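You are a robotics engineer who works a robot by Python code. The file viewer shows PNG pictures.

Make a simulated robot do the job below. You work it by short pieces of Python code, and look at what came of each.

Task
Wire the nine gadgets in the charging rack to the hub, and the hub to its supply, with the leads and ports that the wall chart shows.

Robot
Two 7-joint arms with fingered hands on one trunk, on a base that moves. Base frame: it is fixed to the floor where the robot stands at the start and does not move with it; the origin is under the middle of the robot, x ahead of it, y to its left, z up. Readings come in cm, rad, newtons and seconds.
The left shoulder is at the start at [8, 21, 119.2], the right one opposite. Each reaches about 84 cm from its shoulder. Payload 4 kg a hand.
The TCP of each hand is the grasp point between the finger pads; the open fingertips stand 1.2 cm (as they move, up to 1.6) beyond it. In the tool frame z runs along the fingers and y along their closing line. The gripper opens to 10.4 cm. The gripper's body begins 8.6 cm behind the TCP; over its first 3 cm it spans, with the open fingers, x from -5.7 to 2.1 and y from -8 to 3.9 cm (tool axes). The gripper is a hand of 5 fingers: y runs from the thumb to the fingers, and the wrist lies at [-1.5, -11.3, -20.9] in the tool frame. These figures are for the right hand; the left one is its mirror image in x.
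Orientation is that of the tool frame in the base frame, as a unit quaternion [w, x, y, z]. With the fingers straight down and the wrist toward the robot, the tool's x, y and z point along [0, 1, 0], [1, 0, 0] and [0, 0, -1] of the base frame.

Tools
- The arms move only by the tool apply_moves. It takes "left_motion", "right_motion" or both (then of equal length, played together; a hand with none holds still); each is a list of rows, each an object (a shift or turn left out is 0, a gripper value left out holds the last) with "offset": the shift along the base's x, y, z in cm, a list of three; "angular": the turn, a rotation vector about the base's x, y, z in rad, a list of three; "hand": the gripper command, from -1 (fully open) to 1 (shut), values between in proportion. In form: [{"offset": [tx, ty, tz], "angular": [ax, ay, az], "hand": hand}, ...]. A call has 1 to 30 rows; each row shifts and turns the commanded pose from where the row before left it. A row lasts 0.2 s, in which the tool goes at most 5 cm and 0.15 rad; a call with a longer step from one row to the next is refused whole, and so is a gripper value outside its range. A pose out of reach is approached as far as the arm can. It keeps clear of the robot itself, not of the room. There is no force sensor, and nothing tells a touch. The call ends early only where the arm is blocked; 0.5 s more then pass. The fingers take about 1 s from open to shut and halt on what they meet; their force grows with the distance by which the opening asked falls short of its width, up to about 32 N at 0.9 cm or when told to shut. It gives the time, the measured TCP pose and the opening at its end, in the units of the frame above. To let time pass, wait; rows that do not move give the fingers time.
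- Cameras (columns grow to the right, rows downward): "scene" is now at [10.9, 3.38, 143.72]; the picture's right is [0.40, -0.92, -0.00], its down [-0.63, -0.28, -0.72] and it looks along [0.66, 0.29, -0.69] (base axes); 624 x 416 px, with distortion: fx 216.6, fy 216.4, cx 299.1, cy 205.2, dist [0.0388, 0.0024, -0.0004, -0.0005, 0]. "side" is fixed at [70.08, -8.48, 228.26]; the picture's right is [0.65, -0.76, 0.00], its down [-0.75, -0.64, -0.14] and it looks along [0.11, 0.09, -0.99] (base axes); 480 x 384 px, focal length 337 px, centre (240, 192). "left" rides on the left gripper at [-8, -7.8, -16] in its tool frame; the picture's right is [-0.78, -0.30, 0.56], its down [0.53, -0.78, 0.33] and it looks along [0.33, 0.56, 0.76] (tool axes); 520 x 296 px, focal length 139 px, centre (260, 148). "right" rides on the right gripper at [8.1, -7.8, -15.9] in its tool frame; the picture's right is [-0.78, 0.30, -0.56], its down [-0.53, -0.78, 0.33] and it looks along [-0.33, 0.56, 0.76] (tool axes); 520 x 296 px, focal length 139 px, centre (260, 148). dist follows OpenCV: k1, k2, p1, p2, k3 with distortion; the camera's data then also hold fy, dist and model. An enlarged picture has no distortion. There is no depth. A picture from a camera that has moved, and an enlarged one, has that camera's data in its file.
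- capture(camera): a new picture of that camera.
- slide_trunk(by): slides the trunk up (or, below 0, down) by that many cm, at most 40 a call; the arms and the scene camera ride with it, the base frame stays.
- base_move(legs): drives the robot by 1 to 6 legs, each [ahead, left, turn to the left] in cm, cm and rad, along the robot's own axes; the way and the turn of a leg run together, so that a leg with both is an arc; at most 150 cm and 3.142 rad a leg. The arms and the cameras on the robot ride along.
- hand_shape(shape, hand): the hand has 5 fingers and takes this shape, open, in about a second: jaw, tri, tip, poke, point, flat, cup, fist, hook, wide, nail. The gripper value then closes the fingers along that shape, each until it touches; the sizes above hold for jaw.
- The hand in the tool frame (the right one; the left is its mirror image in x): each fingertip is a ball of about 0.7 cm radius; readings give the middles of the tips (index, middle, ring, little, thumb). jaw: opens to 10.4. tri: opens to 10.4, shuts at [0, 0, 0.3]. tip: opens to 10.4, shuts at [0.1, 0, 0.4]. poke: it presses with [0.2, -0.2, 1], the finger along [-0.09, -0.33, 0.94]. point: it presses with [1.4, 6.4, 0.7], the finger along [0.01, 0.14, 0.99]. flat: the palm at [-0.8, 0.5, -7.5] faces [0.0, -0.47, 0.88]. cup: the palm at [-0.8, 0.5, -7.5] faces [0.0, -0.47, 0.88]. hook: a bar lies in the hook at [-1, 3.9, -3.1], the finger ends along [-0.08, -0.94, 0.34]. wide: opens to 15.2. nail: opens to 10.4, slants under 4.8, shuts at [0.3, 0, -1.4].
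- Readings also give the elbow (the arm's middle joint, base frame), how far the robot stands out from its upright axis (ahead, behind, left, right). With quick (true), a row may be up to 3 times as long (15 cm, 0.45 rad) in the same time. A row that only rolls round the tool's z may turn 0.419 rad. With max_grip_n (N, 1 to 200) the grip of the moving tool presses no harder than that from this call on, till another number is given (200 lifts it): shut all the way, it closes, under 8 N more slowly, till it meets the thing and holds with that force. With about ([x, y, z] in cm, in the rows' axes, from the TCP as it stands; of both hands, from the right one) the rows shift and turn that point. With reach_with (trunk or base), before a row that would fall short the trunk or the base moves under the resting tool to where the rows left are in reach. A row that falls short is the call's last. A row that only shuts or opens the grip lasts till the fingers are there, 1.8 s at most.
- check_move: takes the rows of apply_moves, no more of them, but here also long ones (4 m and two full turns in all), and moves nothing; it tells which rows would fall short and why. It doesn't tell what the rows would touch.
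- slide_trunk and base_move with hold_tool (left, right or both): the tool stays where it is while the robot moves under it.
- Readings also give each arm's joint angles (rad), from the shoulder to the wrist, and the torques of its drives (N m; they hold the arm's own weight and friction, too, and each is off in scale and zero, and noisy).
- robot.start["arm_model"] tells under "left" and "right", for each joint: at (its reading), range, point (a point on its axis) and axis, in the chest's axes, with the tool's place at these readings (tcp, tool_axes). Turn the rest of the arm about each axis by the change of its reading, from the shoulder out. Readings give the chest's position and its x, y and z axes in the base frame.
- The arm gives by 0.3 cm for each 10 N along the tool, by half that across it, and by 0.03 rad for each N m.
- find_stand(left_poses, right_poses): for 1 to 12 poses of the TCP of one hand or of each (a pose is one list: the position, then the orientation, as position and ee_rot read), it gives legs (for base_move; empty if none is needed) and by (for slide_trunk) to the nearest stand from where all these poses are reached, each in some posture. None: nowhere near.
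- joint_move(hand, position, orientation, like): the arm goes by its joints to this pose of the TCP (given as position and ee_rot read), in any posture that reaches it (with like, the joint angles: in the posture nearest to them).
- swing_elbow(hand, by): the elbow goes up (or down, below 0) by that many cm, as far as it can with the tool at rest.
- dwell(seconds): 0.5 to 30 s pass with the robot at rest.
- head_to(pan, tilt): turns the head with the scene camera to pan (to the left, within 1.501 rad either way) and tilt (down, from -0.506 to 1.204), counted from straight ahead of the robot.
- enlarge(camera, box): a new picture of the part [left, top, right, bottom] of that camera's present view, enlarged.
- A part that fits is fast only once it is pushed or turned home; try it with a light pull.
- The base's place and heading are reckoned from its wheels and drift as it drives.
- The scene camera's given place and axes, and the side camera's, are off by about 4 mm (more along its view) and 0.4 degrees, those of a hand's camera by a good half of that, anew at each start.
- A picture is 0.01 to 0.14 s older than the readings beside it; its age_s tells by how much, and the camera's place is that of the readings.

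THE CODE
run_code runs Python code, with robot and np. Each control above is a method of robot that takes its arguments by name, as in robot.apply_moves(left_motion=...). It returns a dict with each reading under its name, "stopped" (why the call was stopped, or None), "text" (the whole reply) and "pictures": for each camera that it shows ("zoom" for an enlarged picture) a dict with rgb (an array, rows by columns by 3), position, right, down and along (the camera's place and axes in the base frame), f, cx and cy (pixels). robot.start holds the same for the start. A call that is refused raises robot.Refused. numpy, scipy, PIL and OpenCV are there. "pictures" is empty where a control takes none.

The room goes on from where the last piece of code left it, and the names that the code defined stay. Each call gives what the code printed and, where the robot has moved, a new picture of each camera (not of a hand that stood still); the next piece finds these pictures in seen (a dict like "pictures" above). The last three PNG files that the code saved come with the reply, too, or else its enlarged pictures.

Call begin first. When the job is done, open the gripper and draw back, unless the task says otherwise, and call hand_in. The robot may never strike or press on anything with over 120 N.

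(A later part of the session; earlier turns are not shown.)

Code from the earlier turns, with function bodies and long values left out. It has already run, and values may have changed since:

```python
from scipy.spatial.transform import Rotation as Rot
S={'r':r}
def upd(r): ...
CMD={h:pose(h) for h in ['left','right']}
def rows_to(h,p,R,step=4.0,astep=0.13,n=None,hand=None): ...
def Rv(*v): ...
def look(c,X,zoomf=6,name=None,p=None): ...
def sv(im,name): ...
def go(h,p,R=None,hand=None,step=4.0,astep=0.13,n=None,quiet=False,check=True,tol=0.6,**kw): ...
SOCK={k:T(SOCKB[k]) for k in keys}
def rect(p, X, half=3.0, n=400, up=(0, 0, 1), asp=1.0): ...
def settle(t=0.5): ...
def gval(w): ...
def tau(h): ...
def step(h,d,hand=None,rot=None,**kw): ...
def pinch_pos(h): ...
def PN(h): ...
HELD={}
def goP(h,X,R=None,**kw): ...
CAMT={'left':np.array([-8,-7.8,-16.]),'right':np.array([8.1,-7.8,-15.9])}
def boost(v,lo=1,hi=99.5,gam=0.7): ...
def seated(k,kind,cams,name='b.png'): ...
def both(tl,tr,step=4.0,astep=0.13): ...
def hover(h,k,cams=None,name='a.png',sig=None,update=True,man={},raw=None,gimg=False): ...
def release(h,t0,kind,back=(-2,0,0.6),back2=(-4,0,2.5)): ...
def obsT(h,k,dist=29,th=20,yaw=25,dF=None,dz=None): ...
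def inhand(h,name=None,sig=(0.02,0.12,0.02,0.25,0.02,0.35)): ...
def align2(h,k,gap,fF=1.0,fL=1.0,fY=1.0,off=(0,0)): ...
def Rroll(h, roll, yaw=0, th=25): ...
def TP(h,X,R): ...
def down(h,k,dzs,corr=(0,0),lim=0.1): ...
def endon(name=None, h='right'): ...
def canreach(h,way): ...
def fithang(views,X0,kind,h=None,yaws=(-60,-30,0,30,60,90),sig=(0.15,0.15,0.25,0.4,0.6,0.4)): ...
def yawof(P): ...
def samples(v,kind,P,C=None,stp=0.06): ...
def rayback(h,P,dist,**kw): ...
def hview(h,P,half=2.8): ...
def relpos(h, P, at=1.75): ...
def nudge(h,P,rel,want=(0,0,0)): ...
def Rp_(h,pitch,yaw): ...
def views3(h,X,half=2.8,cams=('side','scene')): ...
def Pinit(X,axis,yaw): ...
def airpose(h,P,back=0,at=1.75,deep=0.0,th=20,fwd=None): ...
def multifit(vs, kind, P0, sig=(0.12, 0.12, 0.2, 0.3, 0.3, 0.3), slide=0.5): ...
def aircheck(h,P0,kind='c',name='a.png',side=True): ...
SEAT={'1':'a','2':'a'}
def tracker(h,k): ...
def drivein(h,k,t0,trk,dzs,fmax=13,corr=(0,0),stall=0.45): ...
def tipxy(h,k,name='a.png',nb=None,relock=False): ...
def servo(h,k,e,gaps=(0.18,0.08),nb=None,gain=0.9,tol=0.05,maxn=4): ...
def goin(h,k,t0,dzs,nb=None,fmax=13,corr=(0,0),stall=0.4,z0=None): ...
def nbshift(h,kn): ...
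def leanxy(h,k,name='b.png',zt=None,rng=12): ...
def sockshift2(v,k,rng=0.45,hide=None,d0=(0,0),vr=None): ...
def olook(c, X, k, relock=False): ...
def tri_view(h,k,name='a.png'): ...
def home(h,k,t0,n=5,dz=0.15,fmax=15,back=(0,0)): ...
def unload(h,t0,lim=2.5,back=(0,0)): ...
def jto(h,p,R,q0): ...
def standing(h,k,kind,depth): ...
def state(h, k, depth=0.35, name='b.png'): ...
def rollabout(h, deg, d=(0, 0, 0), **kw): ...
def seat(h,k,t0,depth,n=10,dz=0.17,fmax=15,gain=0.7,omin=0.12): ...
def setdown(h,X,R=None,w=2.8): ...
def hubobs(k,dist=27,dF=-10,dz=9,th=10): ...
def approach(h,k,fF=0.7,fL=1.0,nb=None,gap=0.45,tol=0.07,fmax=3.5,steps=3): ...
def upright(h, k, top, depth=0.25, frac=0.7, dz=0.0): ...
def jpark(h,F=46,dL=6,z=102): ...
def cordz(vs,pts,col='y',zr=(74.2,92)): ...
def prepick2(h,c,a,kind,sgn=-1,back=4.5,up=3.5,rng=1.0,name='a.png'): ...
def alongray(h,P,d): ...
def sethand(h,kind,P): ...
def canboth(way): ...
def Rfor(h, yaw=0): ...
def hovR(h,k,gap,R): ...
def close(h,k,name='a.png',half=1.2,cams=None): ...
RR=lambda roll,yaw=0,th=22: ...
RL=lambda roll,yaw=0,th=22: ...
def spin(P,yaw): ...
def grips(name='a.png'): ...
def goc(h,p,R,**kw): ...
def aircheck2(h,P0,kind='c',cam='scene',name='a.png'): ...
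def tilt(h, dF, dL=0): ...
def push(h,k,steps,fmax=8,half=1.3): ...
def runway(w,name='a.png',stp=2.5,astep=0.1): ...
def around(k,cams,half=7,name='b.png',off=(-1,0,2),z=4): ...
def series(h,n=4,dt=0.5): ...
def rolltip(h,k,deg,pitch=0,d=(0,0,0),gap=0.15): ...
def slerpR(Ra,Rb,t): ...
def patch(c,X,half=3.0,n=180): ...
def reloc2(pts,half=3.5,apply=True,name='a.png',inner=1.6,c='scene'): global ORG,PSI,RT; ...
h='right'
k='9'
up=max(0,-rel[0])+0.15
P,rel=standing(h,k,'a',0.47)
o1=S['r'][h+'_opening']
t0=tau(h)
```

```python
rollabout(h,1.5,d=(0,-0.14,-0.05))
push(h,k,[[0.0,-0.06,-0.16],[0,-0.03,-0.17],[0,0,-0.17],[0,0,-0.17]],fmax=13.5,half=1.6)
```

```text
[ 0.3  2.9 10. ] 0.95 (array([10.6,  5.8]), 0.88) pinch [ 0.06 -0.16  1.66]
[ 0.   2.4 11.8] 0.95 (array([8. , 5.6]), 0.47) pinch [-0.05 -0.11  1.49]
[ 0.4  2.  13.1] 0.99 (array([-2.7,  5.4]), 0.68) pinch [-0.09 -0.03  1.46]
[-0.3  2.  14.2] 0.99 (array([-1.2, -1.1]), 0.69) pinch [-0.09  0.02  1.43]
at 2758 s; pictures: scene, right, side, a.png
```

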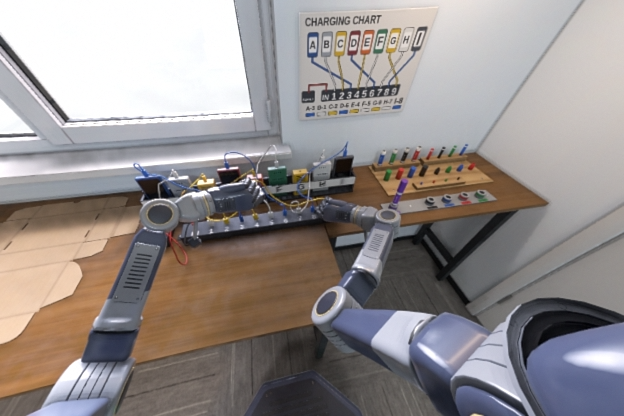

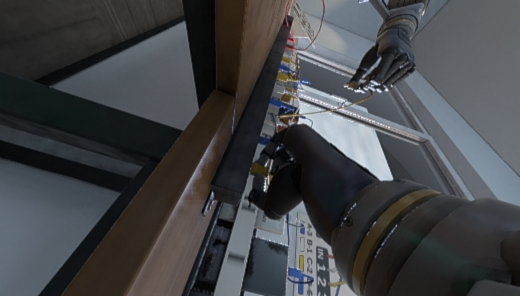

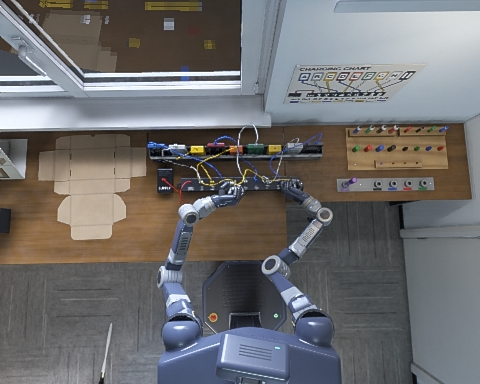

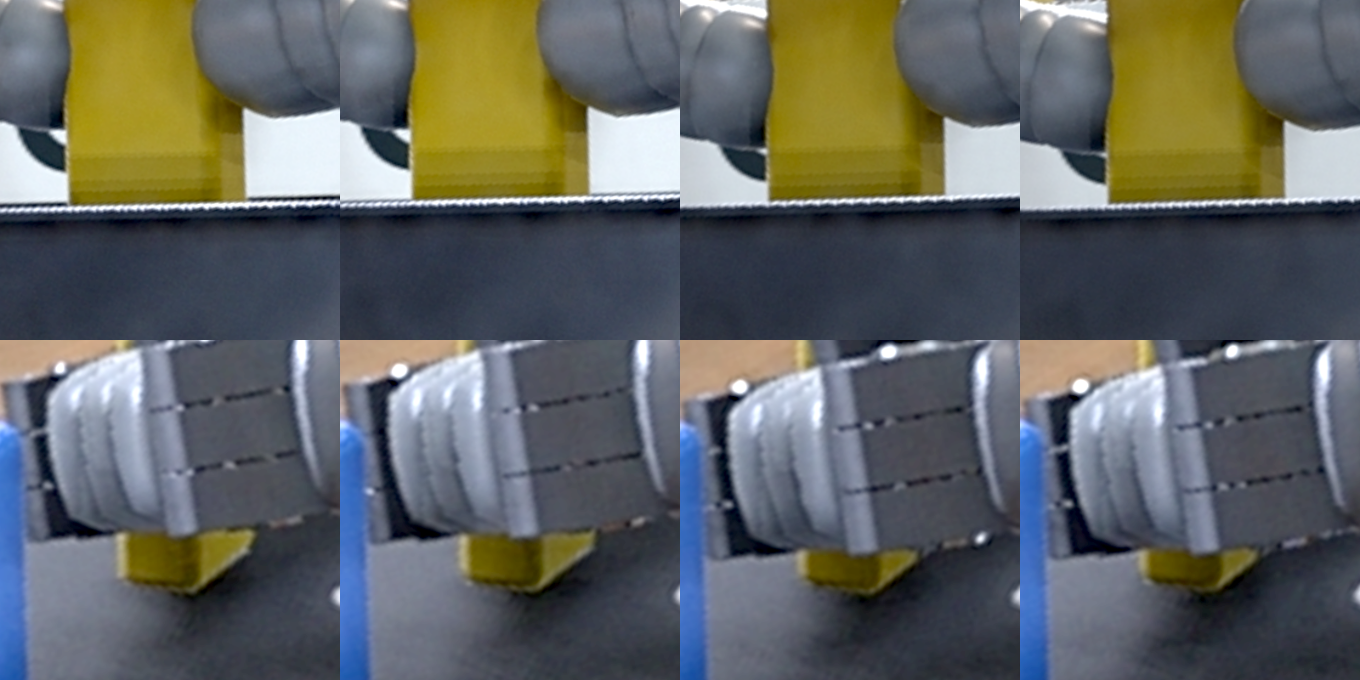

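```python
release(h,t0,'a',back=(-2,-0.2,0.8),back2=(-5,-1,3)); SEAT['9']='a'
seated('9','a',('right','left','side'),name='b.png')
X=np.array([76,-66,84.]); sv(np.hstack([boost(rect(look(c,X,4),X,14,560))['rgb'] for c in ('scene','side','left')]),'a.png'); print(S['r']['left_opening'])
```

```text
0.33
at 2763 s; pictures: scene, right, side, b.png, a.png
```

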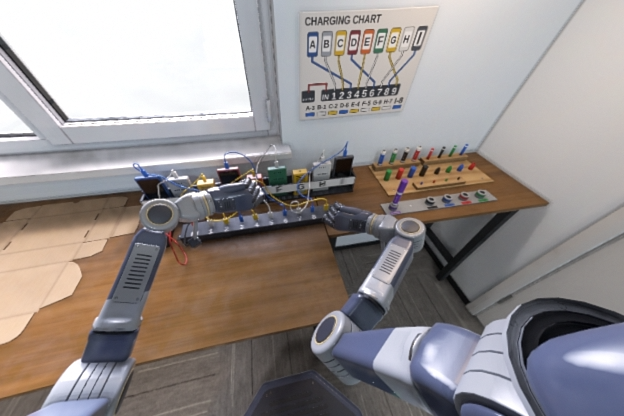

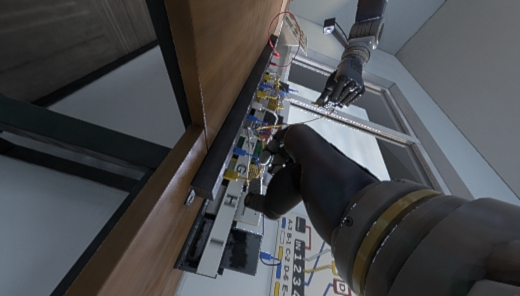

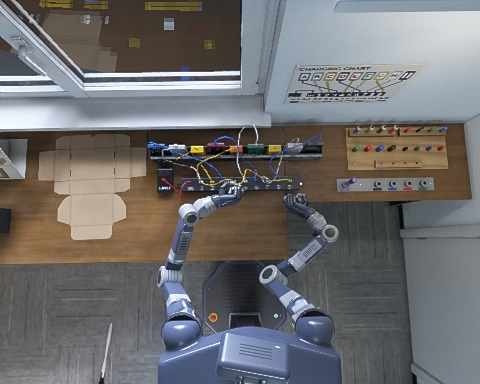

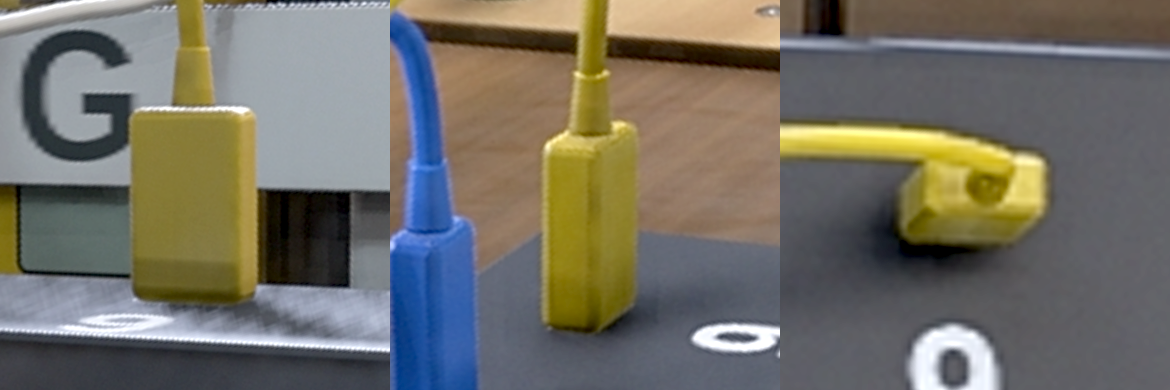

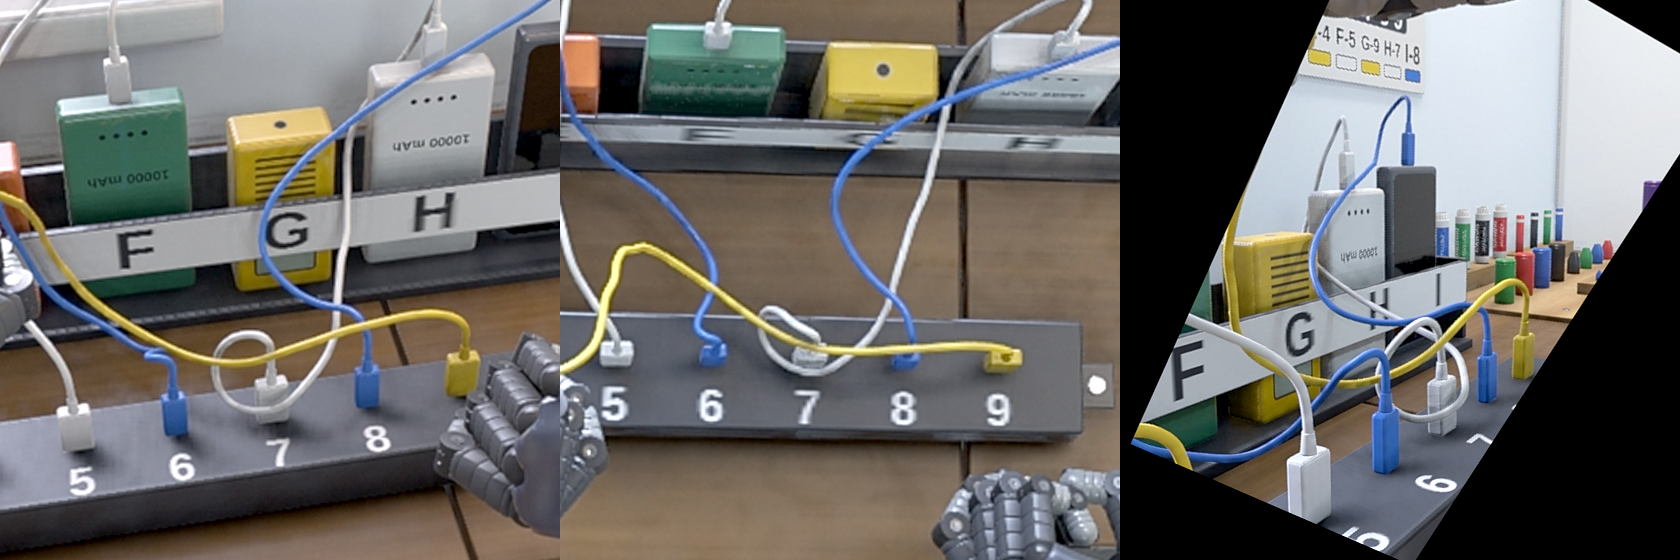

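```python
step('right',[-8,-1,9],n=5)
go('left',*TP('left',[70,-58,111],RL(0,-8,24)),step=2,quiet=True); print(S['r']['left_opening'])
goP('right',[52,-84,104],RR(0,10),quiet=False)
p,R_=CMD['right']; ok=jto('right',p,R_,np.array([1.3,0.8,-0.75,2.05,1.5,-1.5,-1.7])); print(ok,S['r']['left_opening'])
X=np.array([76,-66,90.]); sv(np.hstack([boost(rect(look(c,X,4),X,16,520))['rgb'] for c in ('scene','side','right')]),'b.png')
```

```text
0.33
right p [ 53.15  -83.828 103.58 ] err [-0.255 -0.076 -0.081] rot err deg [ 0.205 -0.391  0.042] open 2.14 q [ 0.789  0.644  0.166  1.993  1.543 -2.012 -1.869]
right p [ 53.476 -83.718 103.68 ] err [0.071 0.034 0.019] rot err deg [-0.143  0.087  0.17 ] open 2.14 q [ 1.452  0.756 -0.648  1.993  1.813 -1.578 -1.92 ]
True 0.33
at 2771 s; pictures: scene, right, left, side, b.png
```

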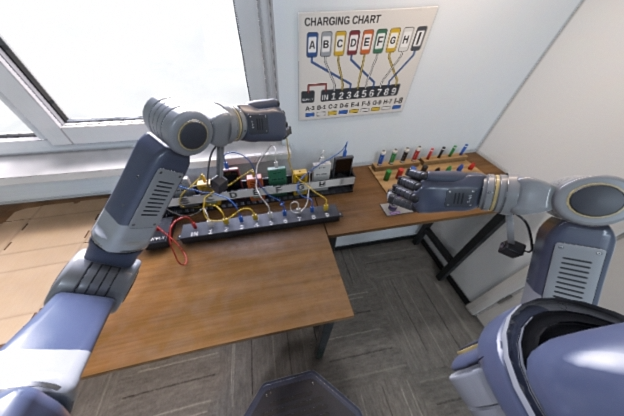

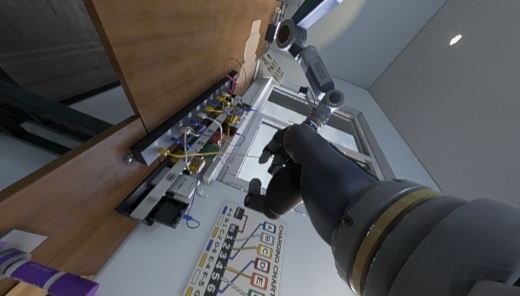

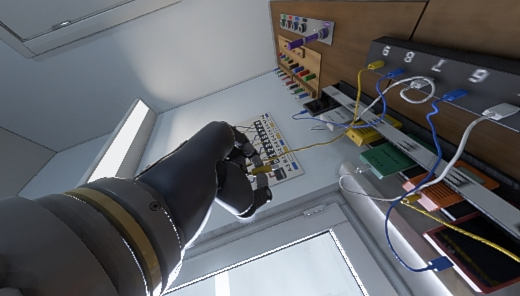

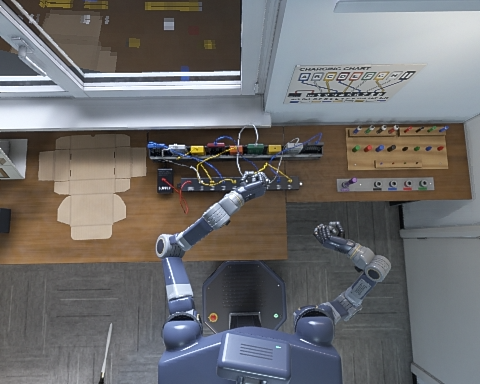

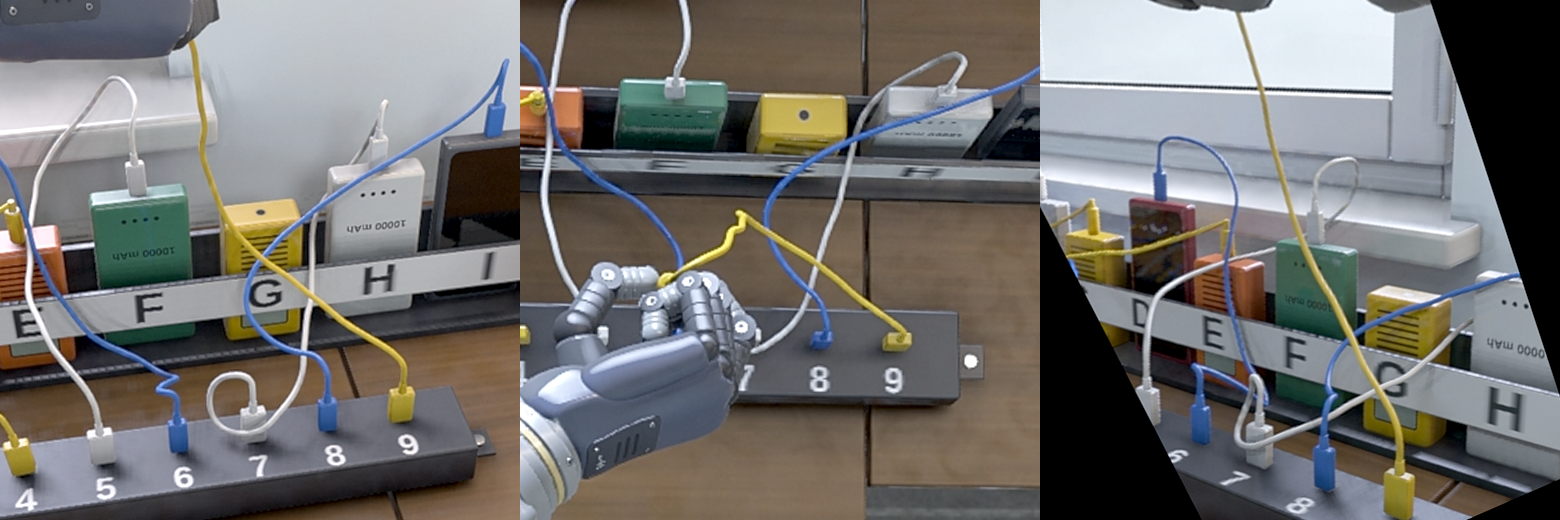

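```python
h='left'; k='G'
inhand(h,None,sig=(0.05,0.12,0.05,0.25,0.05,0.35)); At=HELD[h]['P'][1][:,2]; print(At.round(2))
def Rbar(h,yaw):
    a=HELD[h]['P'][1][:,2]; R0=Rroll(h,0,0,22); aw=R0@a; axv=np.cross(aw,[0,0,-1]); n=np.linalg.norm(axv)
    return Rv(0,0,yaw)@Rot.from_rotvec(axv/max(n,1e-9)*np.arcsin(n)).as_matrix()@R0
R=Rbar(h,-6); print(R.round(2))
tH=hovR(h,k,1.2,R); tr_=obsT('right',k,dist=30,th=15,dF=-15,dz=9.5)
print(tH[0],tH[0]+R@CAMT['left'],tr_[0]+tr_[1]@PN('right'),tr_[0]+tr_[1]@CAMT['right'])
kw=dict(left_motion=rows_to('left',*hovR(h,k,-1.5,R),n=8),right_motion=rows_to('right',*tr_,n=8)); print(robot.check_move(**kw)['text'][:300])
```

```text
inhand [(120, 0.97)] [-0.028 -0.076  0.047]
[-0.91 -0.1   0.41]
[[ 0.41 -0.1   0.9 ]
 [ 0.05 -0.99 -0.13]
 [ 0.91  0.1  -0.41]]
[ 87.408 -68.144  89.062] [ 70.421 -58.659  87.535] [ 82.664 -84.194  99.031] [ 71.462 -98.024  95.159]
every row is in reach
left fingertips at the last pose, as now bent (base frame): [[108.7, 9.9, 86.6], [105.0, 8.6, 89.4], [104.8, 8.8, 91.3], [104.7, 9.0, 92.6], [107.3, 11.5, 86.7]]
right fingertips at the last pose, as now bent (base frame): [[115.6, -2.6, 99.0], [116.7, -6.1, 100.9], [116.8, -6.
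at 2771 s; pictures: scene, side, 7958_zoom.png
```

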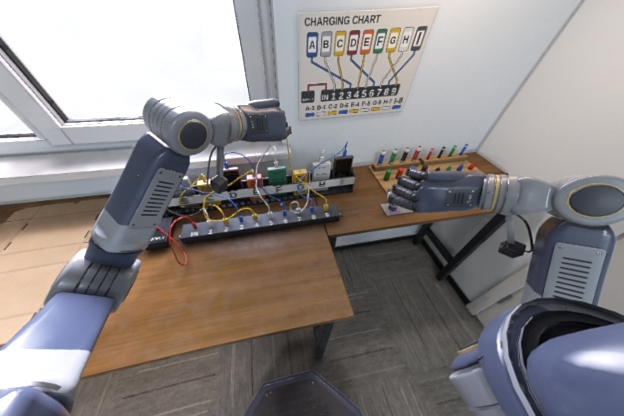

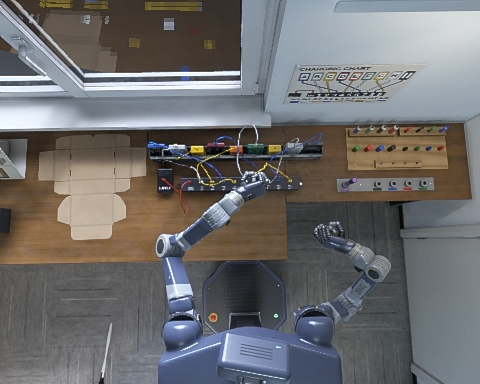

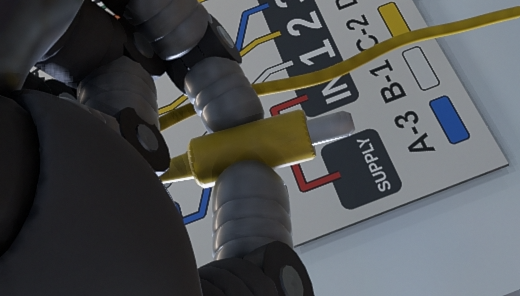

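```python
both((tH[0]+[-6,3,19],R),(tr_[0]+[-12,-5,6],tr_[1]),step=2.5)
both((tH[0]+[0.5,0,11],R),(tr_[0]+[-3,-3,2],tr_[1]),step=1.5); settle()
around(k,('right','left','side'),half=12,off=(-3,-1,4),z=3); print(S['r']['left_opening'])
```

```text
left p [ 81.36  -65.316 108.01 ] err [-0.048 -0.173 -0.052] rot err deg [ 0.334 -0.413 -0.095] open 0.33 q [-0.038  1.278 -0.73   1.079  0.888 -0.782 -1.299]
right p [ 72.105 -88.749 104.97 ] err [ 0.12  -0.171  0.102] rot err deg [-0.063  0.146  0.294] open 2.14 q [ 0.953  1.18  -0.592  0.963  1.962 -1.607 -2.559]
left p [ 87.894 -68.319 100.18 ] err [-0.013 -0.175  0.118] rot err deg [ 0.334 -0.413 -0.095] open 0.4 q [-0.215  1.3   -0.663  0.585  1.159 -0.529 -1.758]
right p [ 81.282 -86.678 100.84 ] err [ 0.297 -0.1   -0.028] rot err deg [0.054 0.011 0.013] open 2.14 q [ 0.682  1.325 -0.565  0.454  1.911 -1.56  -2.84 ]
0.4
at 2776 s; pictures: scene, right, left, side, b.png
```

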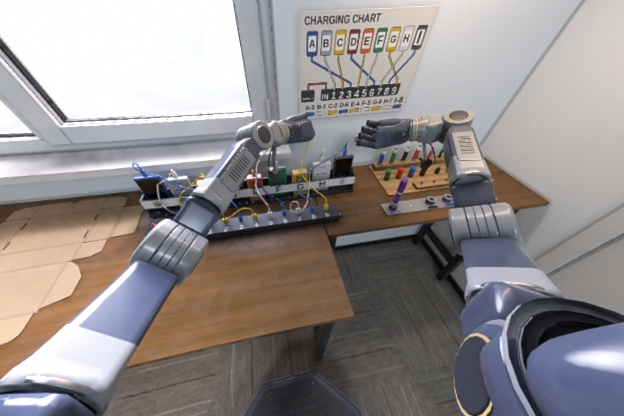

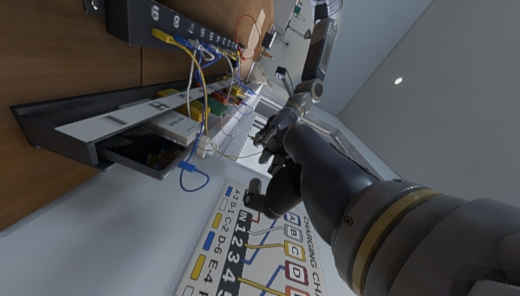

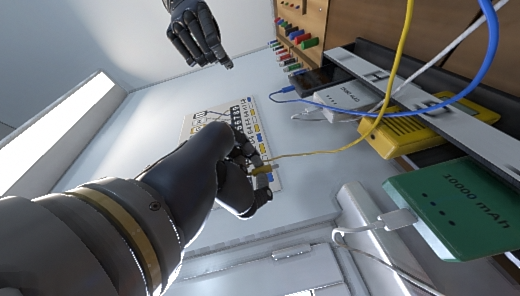

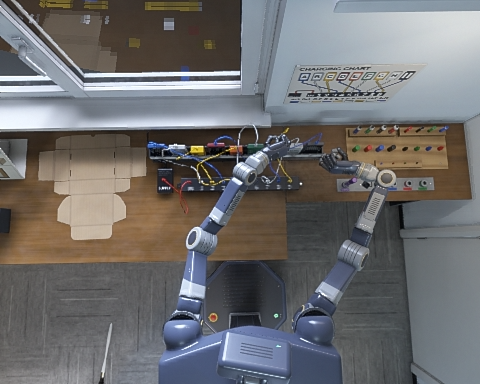

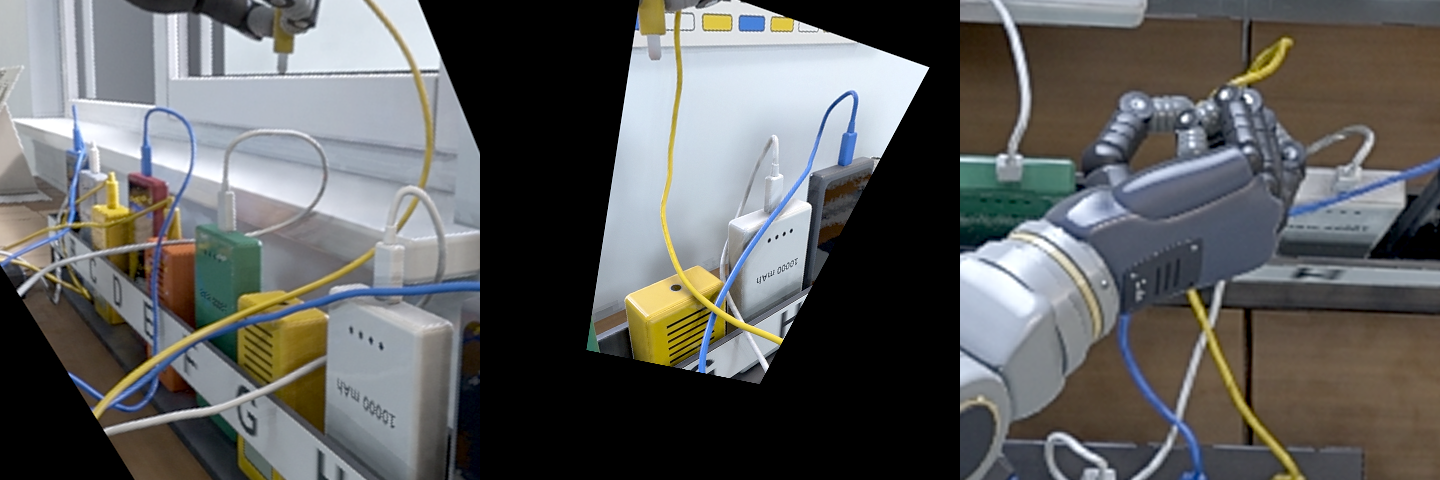

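```python
go(h,tH[0]+[0.5,-2.8,10.5],R,step=1.0,quiet=True)
go(h,tH[0]+[0.5,-2.6,6.0],R,step=1.0,quiet=True); settle()
around(k,('right','left','side'),half=9,off=(-1,-1,3),z=4); print(S['r']['left_opening'])
```

```text
0.33
at 2779 s; pictures: scene, left, side, b.png
```

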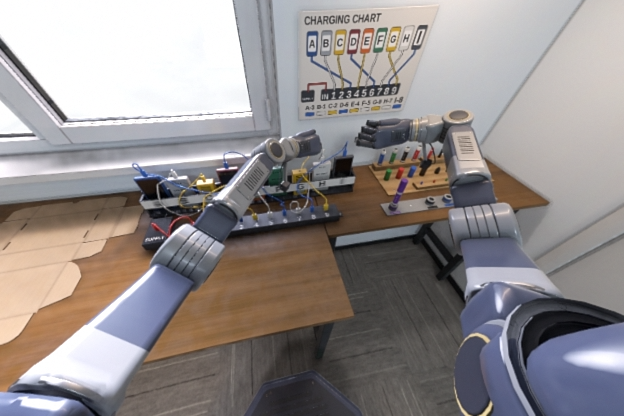

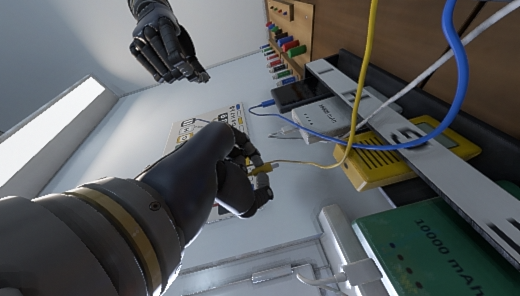

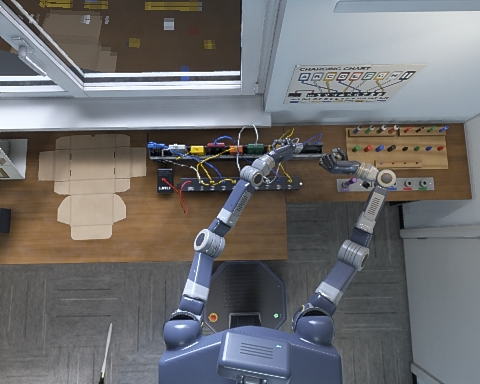

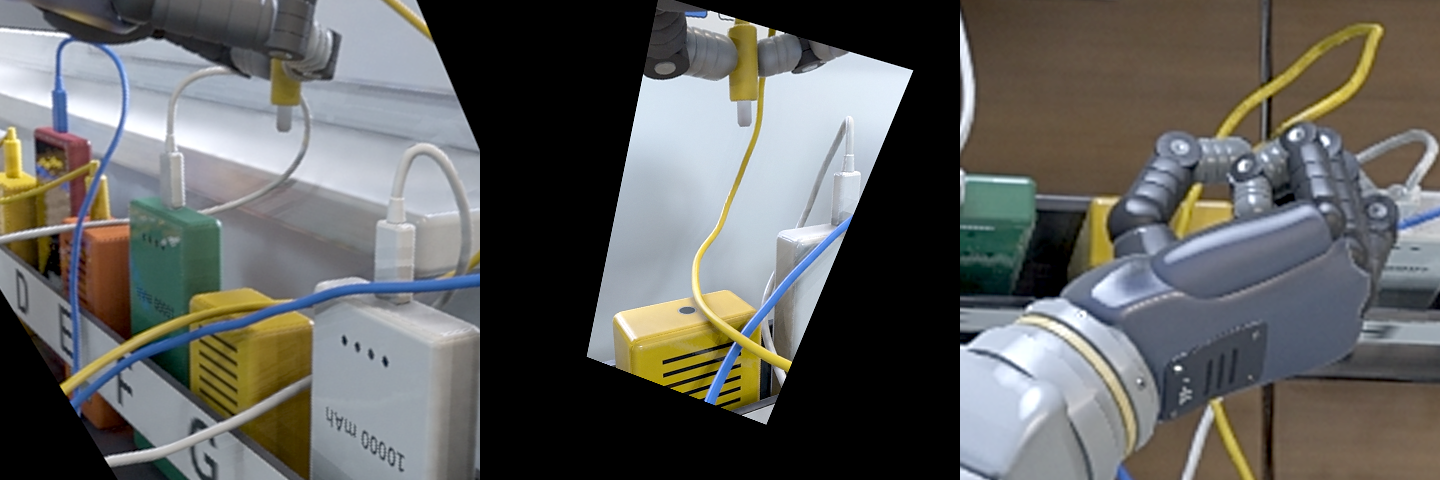

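```python
go(h,tH[0]+[0,-1,15],R,step=1.5,quiet=True)
go(h,tH[0]+[0.3,5.0,15],R,step=1.2,quiet=True); settle()
go(h,tH[0]+[0.5,5.0,9.5],R,step=1.0,quiet=True); settle()
around(k,('right','left','side'),half=10,off=(-1,2,3),z=4); print(S['r']['left_opening'])
```

```text
0.33
at 2785 s; pictures: scene, left, side, b.png
```

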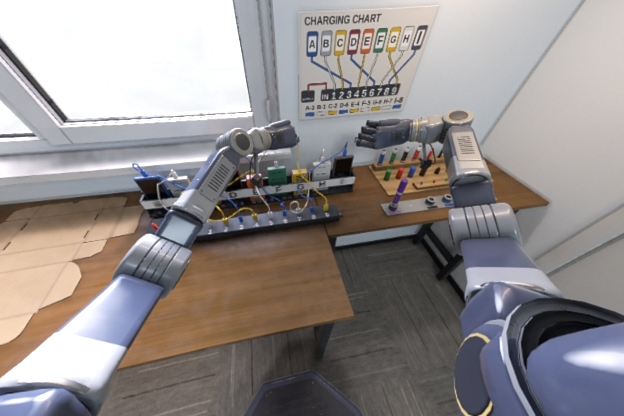

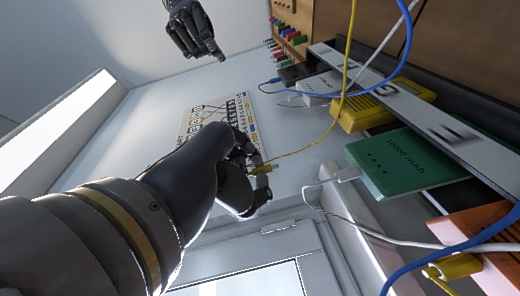

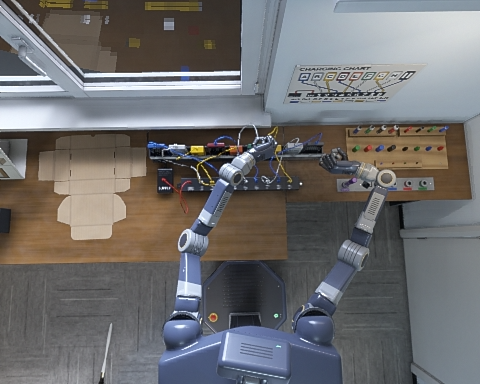

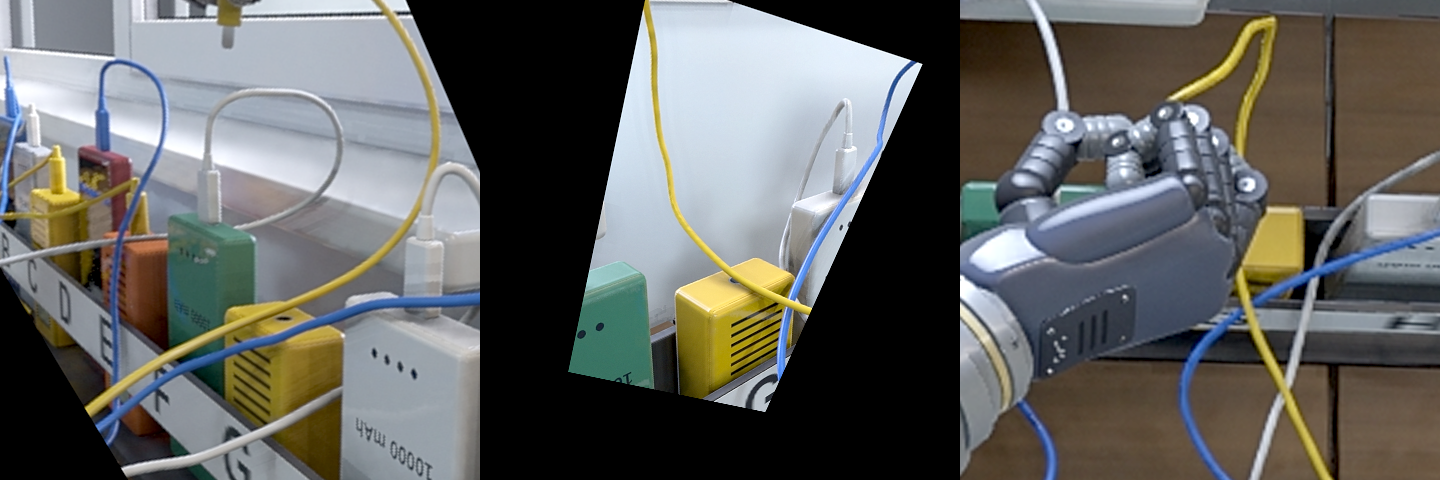

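```python
go(h,tH[0]+[-3,3,24],R,step=2,quiet=True)
go(h,tH[0]+[-3,-6.0,24],R,step=1.5,quiet=True); settle(); upd(robot.dwell(seconds=1))
around(k,('right','left','side'),half=12,off=(-3,-2,6),z=3,name='a.png')
go(h,tH[0]+[0.5,-6.0,17],R,step=1.2,quiet=True)
go(h,tH[0]+[0.5,-5.5,11],R,step=1.0,quiet=True); settle()
around(k,('right','left','side'),half=10,off=(-1,-2,3),z=4); print(S['r']['left_opening'])
```

```text
0.34
at 2795 s; pictures: scene, left, side, a.png, b.png
```

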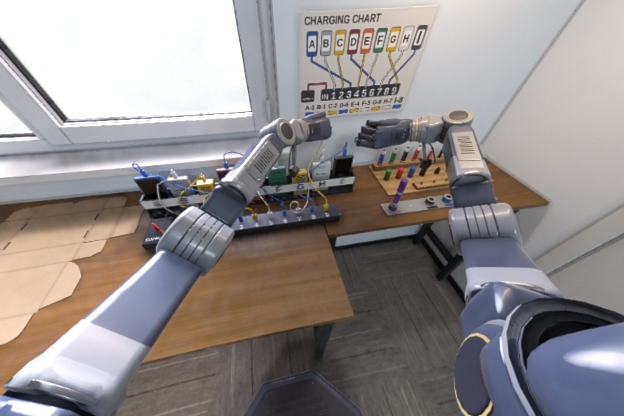

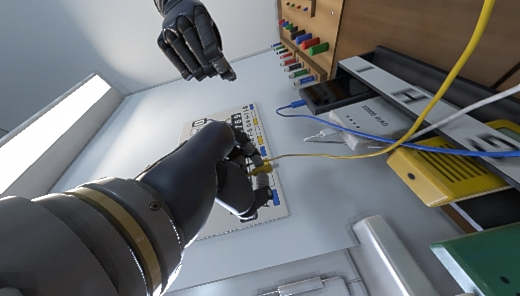

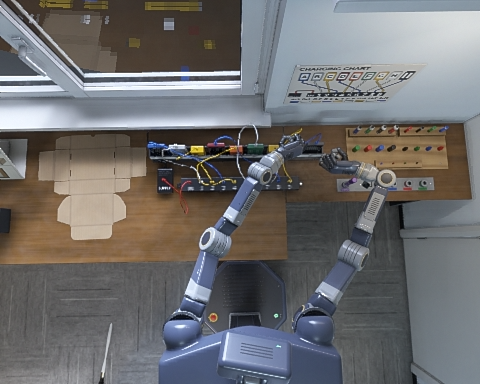

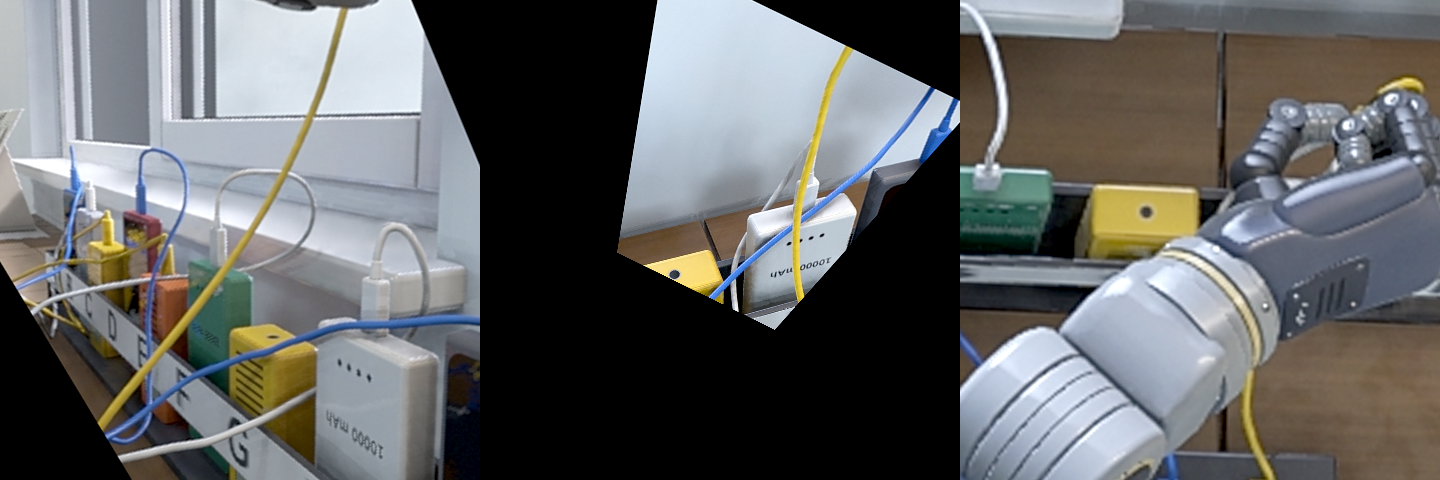

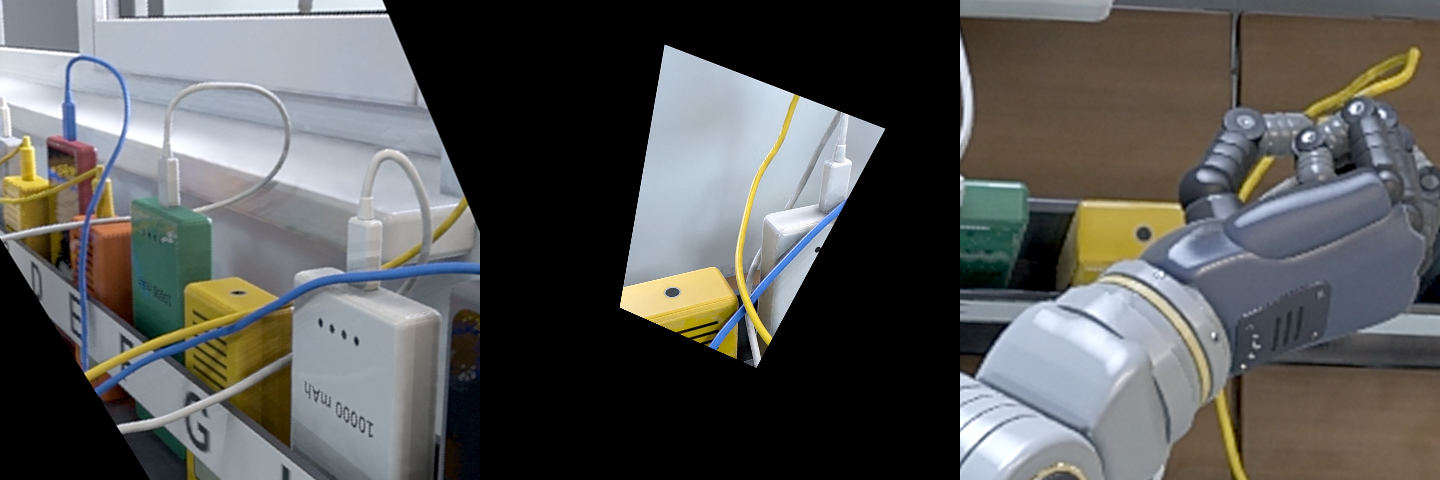

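```python
go(h,tH[0]+[0.5,-2.8,7.5],R,step=1.0,quiet=True)
go(h,tH[0]+[0.4,-0.6,4.5],R,step=1.0,quiet=True)
go(h,tH[0]+[0.2,0,0.6],R,step=0.8,quiet=True); settle()
around(k,('right','left','side'),half=7,off=(-1,-1,2),z=4); print(S['r']['left_opening'])
```

```text
0.34
at 2800 s; pictures: scene, left, side, b.png
```

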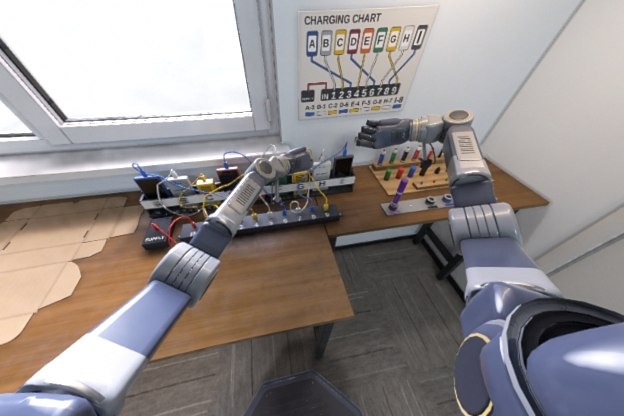

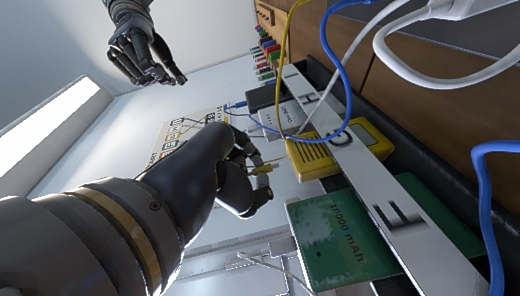

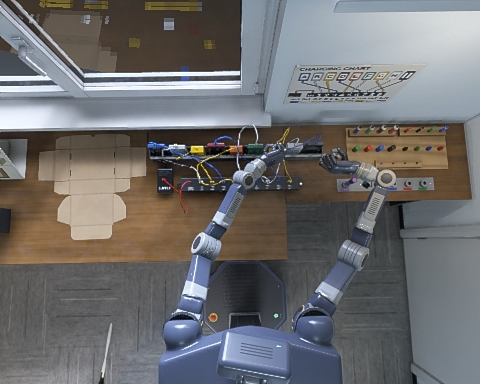

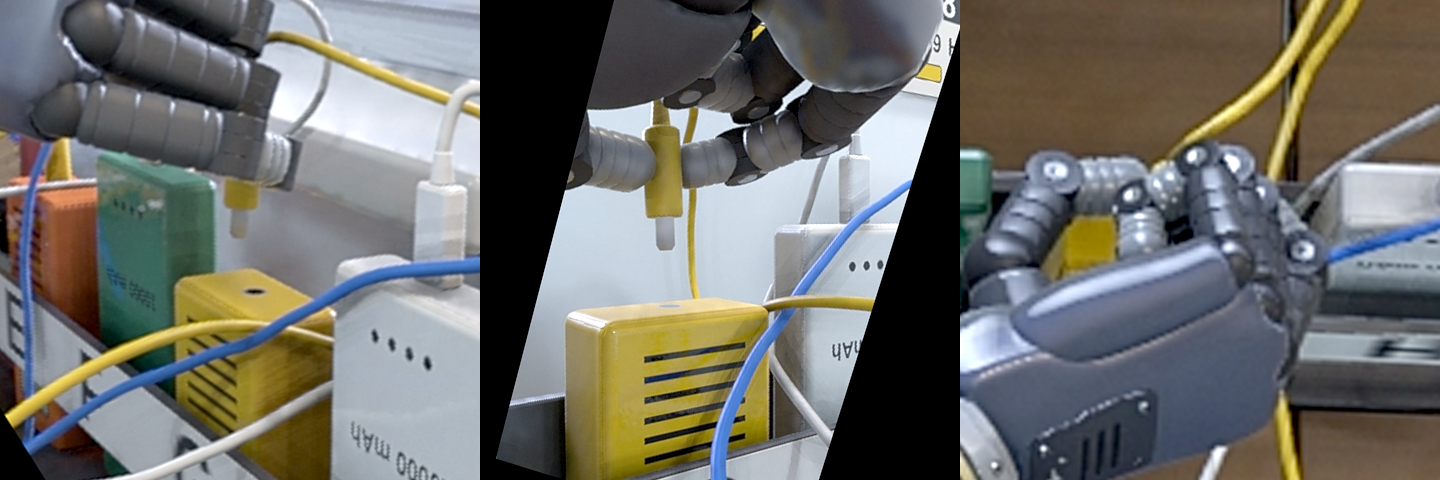

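```python
inhand(h,None,sig=(0.05,0.12,0.05,0.25,0.05,0.35))
P=hover(h,k,sig=(0.1,0.1,0.02,0.35,0.35,0.35),name='c.png')
align2(h,k,0.8,fF=0.7,fL=0.9); inhand(h,None,sig=(0.03,0.1,0.03,0.25,0.03,0.35))
P=hover(h,k,sig=(0.08,0.08,0.02,0.3,0.3,0.3),name='b.png')
e=tipxy(h,k,lockrng=0.25,relock=True); print(e,S['r']['left_opening'])
```

```text
inhand [(119, 0.98)] [ 0.067 -0.016  0.125]
  left ref score 0.98 shift cm [-0.107  0.011]
  right ref score 0.85 shift cm [ 0.026 -0.008]
  fit [(109, 0.99), (82, 0.94)] moved [-0.56   0.211  0.01 ] opening 0.34
tip-sock [-0.384  0.344  1.718]  lean of tip F -6.0 L 1.4 yaw -6.0
inhand [(106, 0.97)] [ 0.074  0.001 -0.004]
  left ref score 0.98 shift cm [0.021 0.181]
  right ref score 0.83 shift cm [ 0.028 -0.007]
  fit [(110, 0.96), (81, 0.84)] moved [0.008 0.019 0.168] opening 0.34
tip-sock [ 0.034 -0.017  0.891]  lean of tip F -1.0 L 1.4 yaw -6.2
  own lock 0.98 [0.021 0.181]
  observer lock 0.86 [ 0.032 -0.009]
tip offset F 0.034 L -0.017 gap own 0.92 obs 0.83 match 1.0 1.0
[ 0.034 -0.017  0.829] 0.34
at 2802 s; pictures: scene, left, side, c.png, b.png, a.png
```

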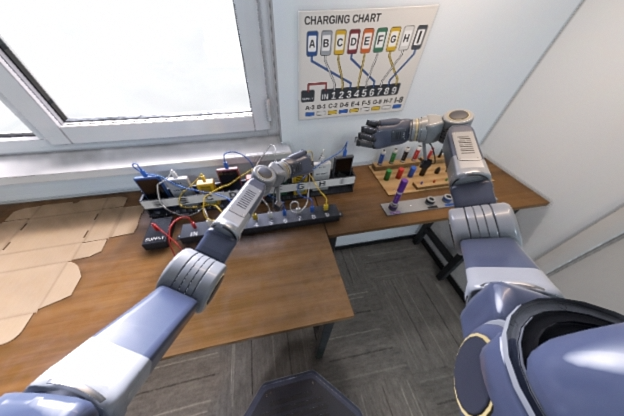

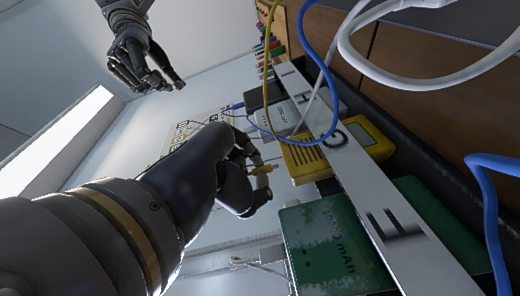

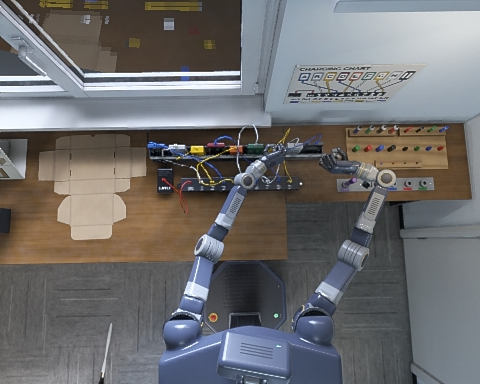

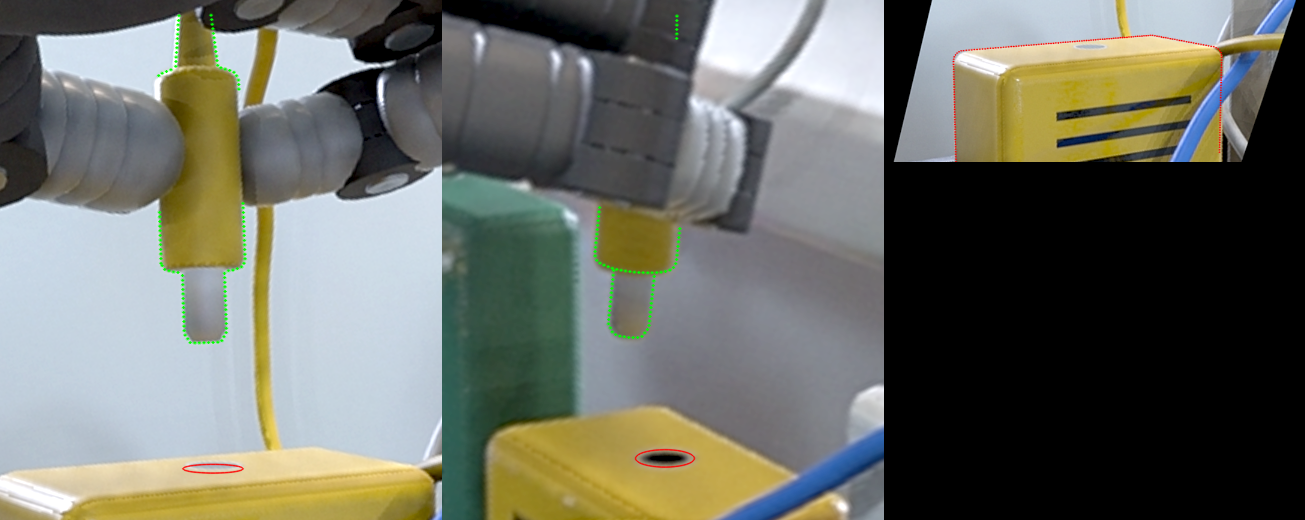

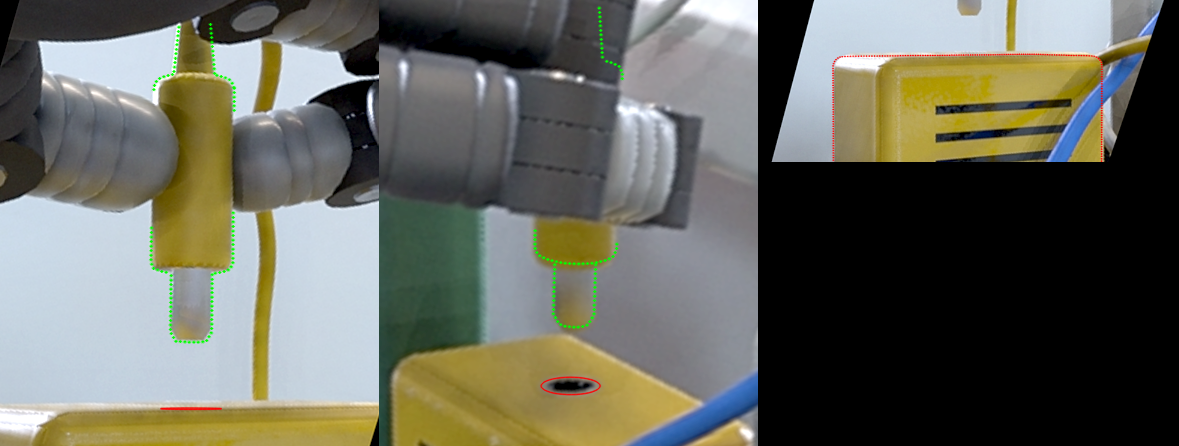

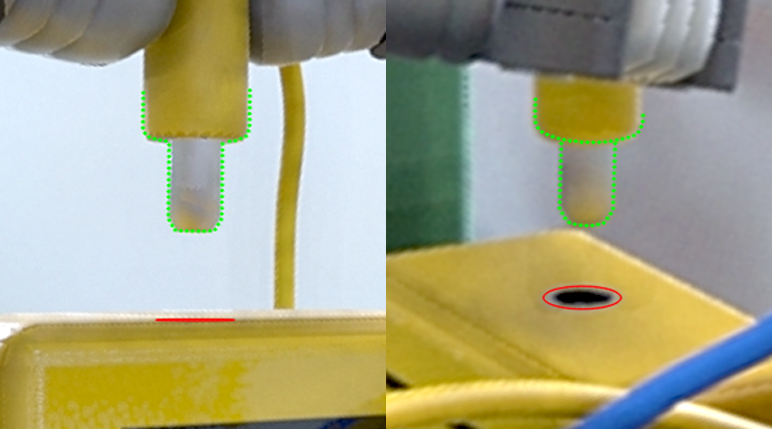

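```python
e=servo(h,k,e,gaps=(0.4,0.18),gain=0.75); print(e); close(h,k,name='c.png',half=1.4)
t0=tau(h)
e,f=goin(h,k,t0,[e[2]+0.12]+[0.15]*3,corr=(-0.7*e[0],-0.7*e[1]),fmax=3.2); print(e,f,S['r']['left_opening'])
close(h,k,name='b.png',half=2.2)
```

```text
own lock 0.97 [-0.029  0.371]
tip offset F 0.002 L 0.050 gap own 0.57 obs 0.47 match 1.0 1.0
  own lock 0.96 [0.088 0.243]
tip offset F -0.009 L -0.063 gap own 0.21 obs 0.19 match 1.0 0.95
  own lock 0.96 [0.035 0.2  ]
tip offset F -0.011 L -0.125 gap own 0.15 obs 0.09 match 1.0 0.97
  own lock 0.98 [-0.008  0.144]
tip offset F 0.004 L 0.096 gap own 0.17 obs 0.11 match 1.0 1.0
[0.004 0.096 0.107]
cmd -0.23 f [ 0.8 -1.2 -0.5] open 0.34   own lock 0.98 [0.032 0.037]
tip offset F -0.004 L 0.016 gap own 0.07 obs -0.00 match 1.0 1.0
cmd -0.38 f [ 0.5 -1.1  1.7] open 0.34   own lock 0.97 [-0.053  0.192]
tip offset F -0.009 L 0.015 gap own -0.03 obs -0.05 match 1.0 1.0
cmd -0.53 f [ 0.6 -1.1  2.4] open 0.34   own lock 0.98 [-0.064  0.08 ]
tip offset F 0.004 L 0.022 gap own -0.03 obs -0.13 match 1.0 1.0
cmd -0.68 f [ 3.2 -2.6  3.2] open 0.34   own lock 0.96 [-0.069  0.168]
tip offset F -0.004 L 0.008 gap own -0.14 obs -0.24 match 1.0 1.0
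[-0.004  0.008 -0.243] [ 3.196 -2.628  3.213] 0.34
at 2806 s; pictures: scene, left, side, c.png, a.png, b.png
```

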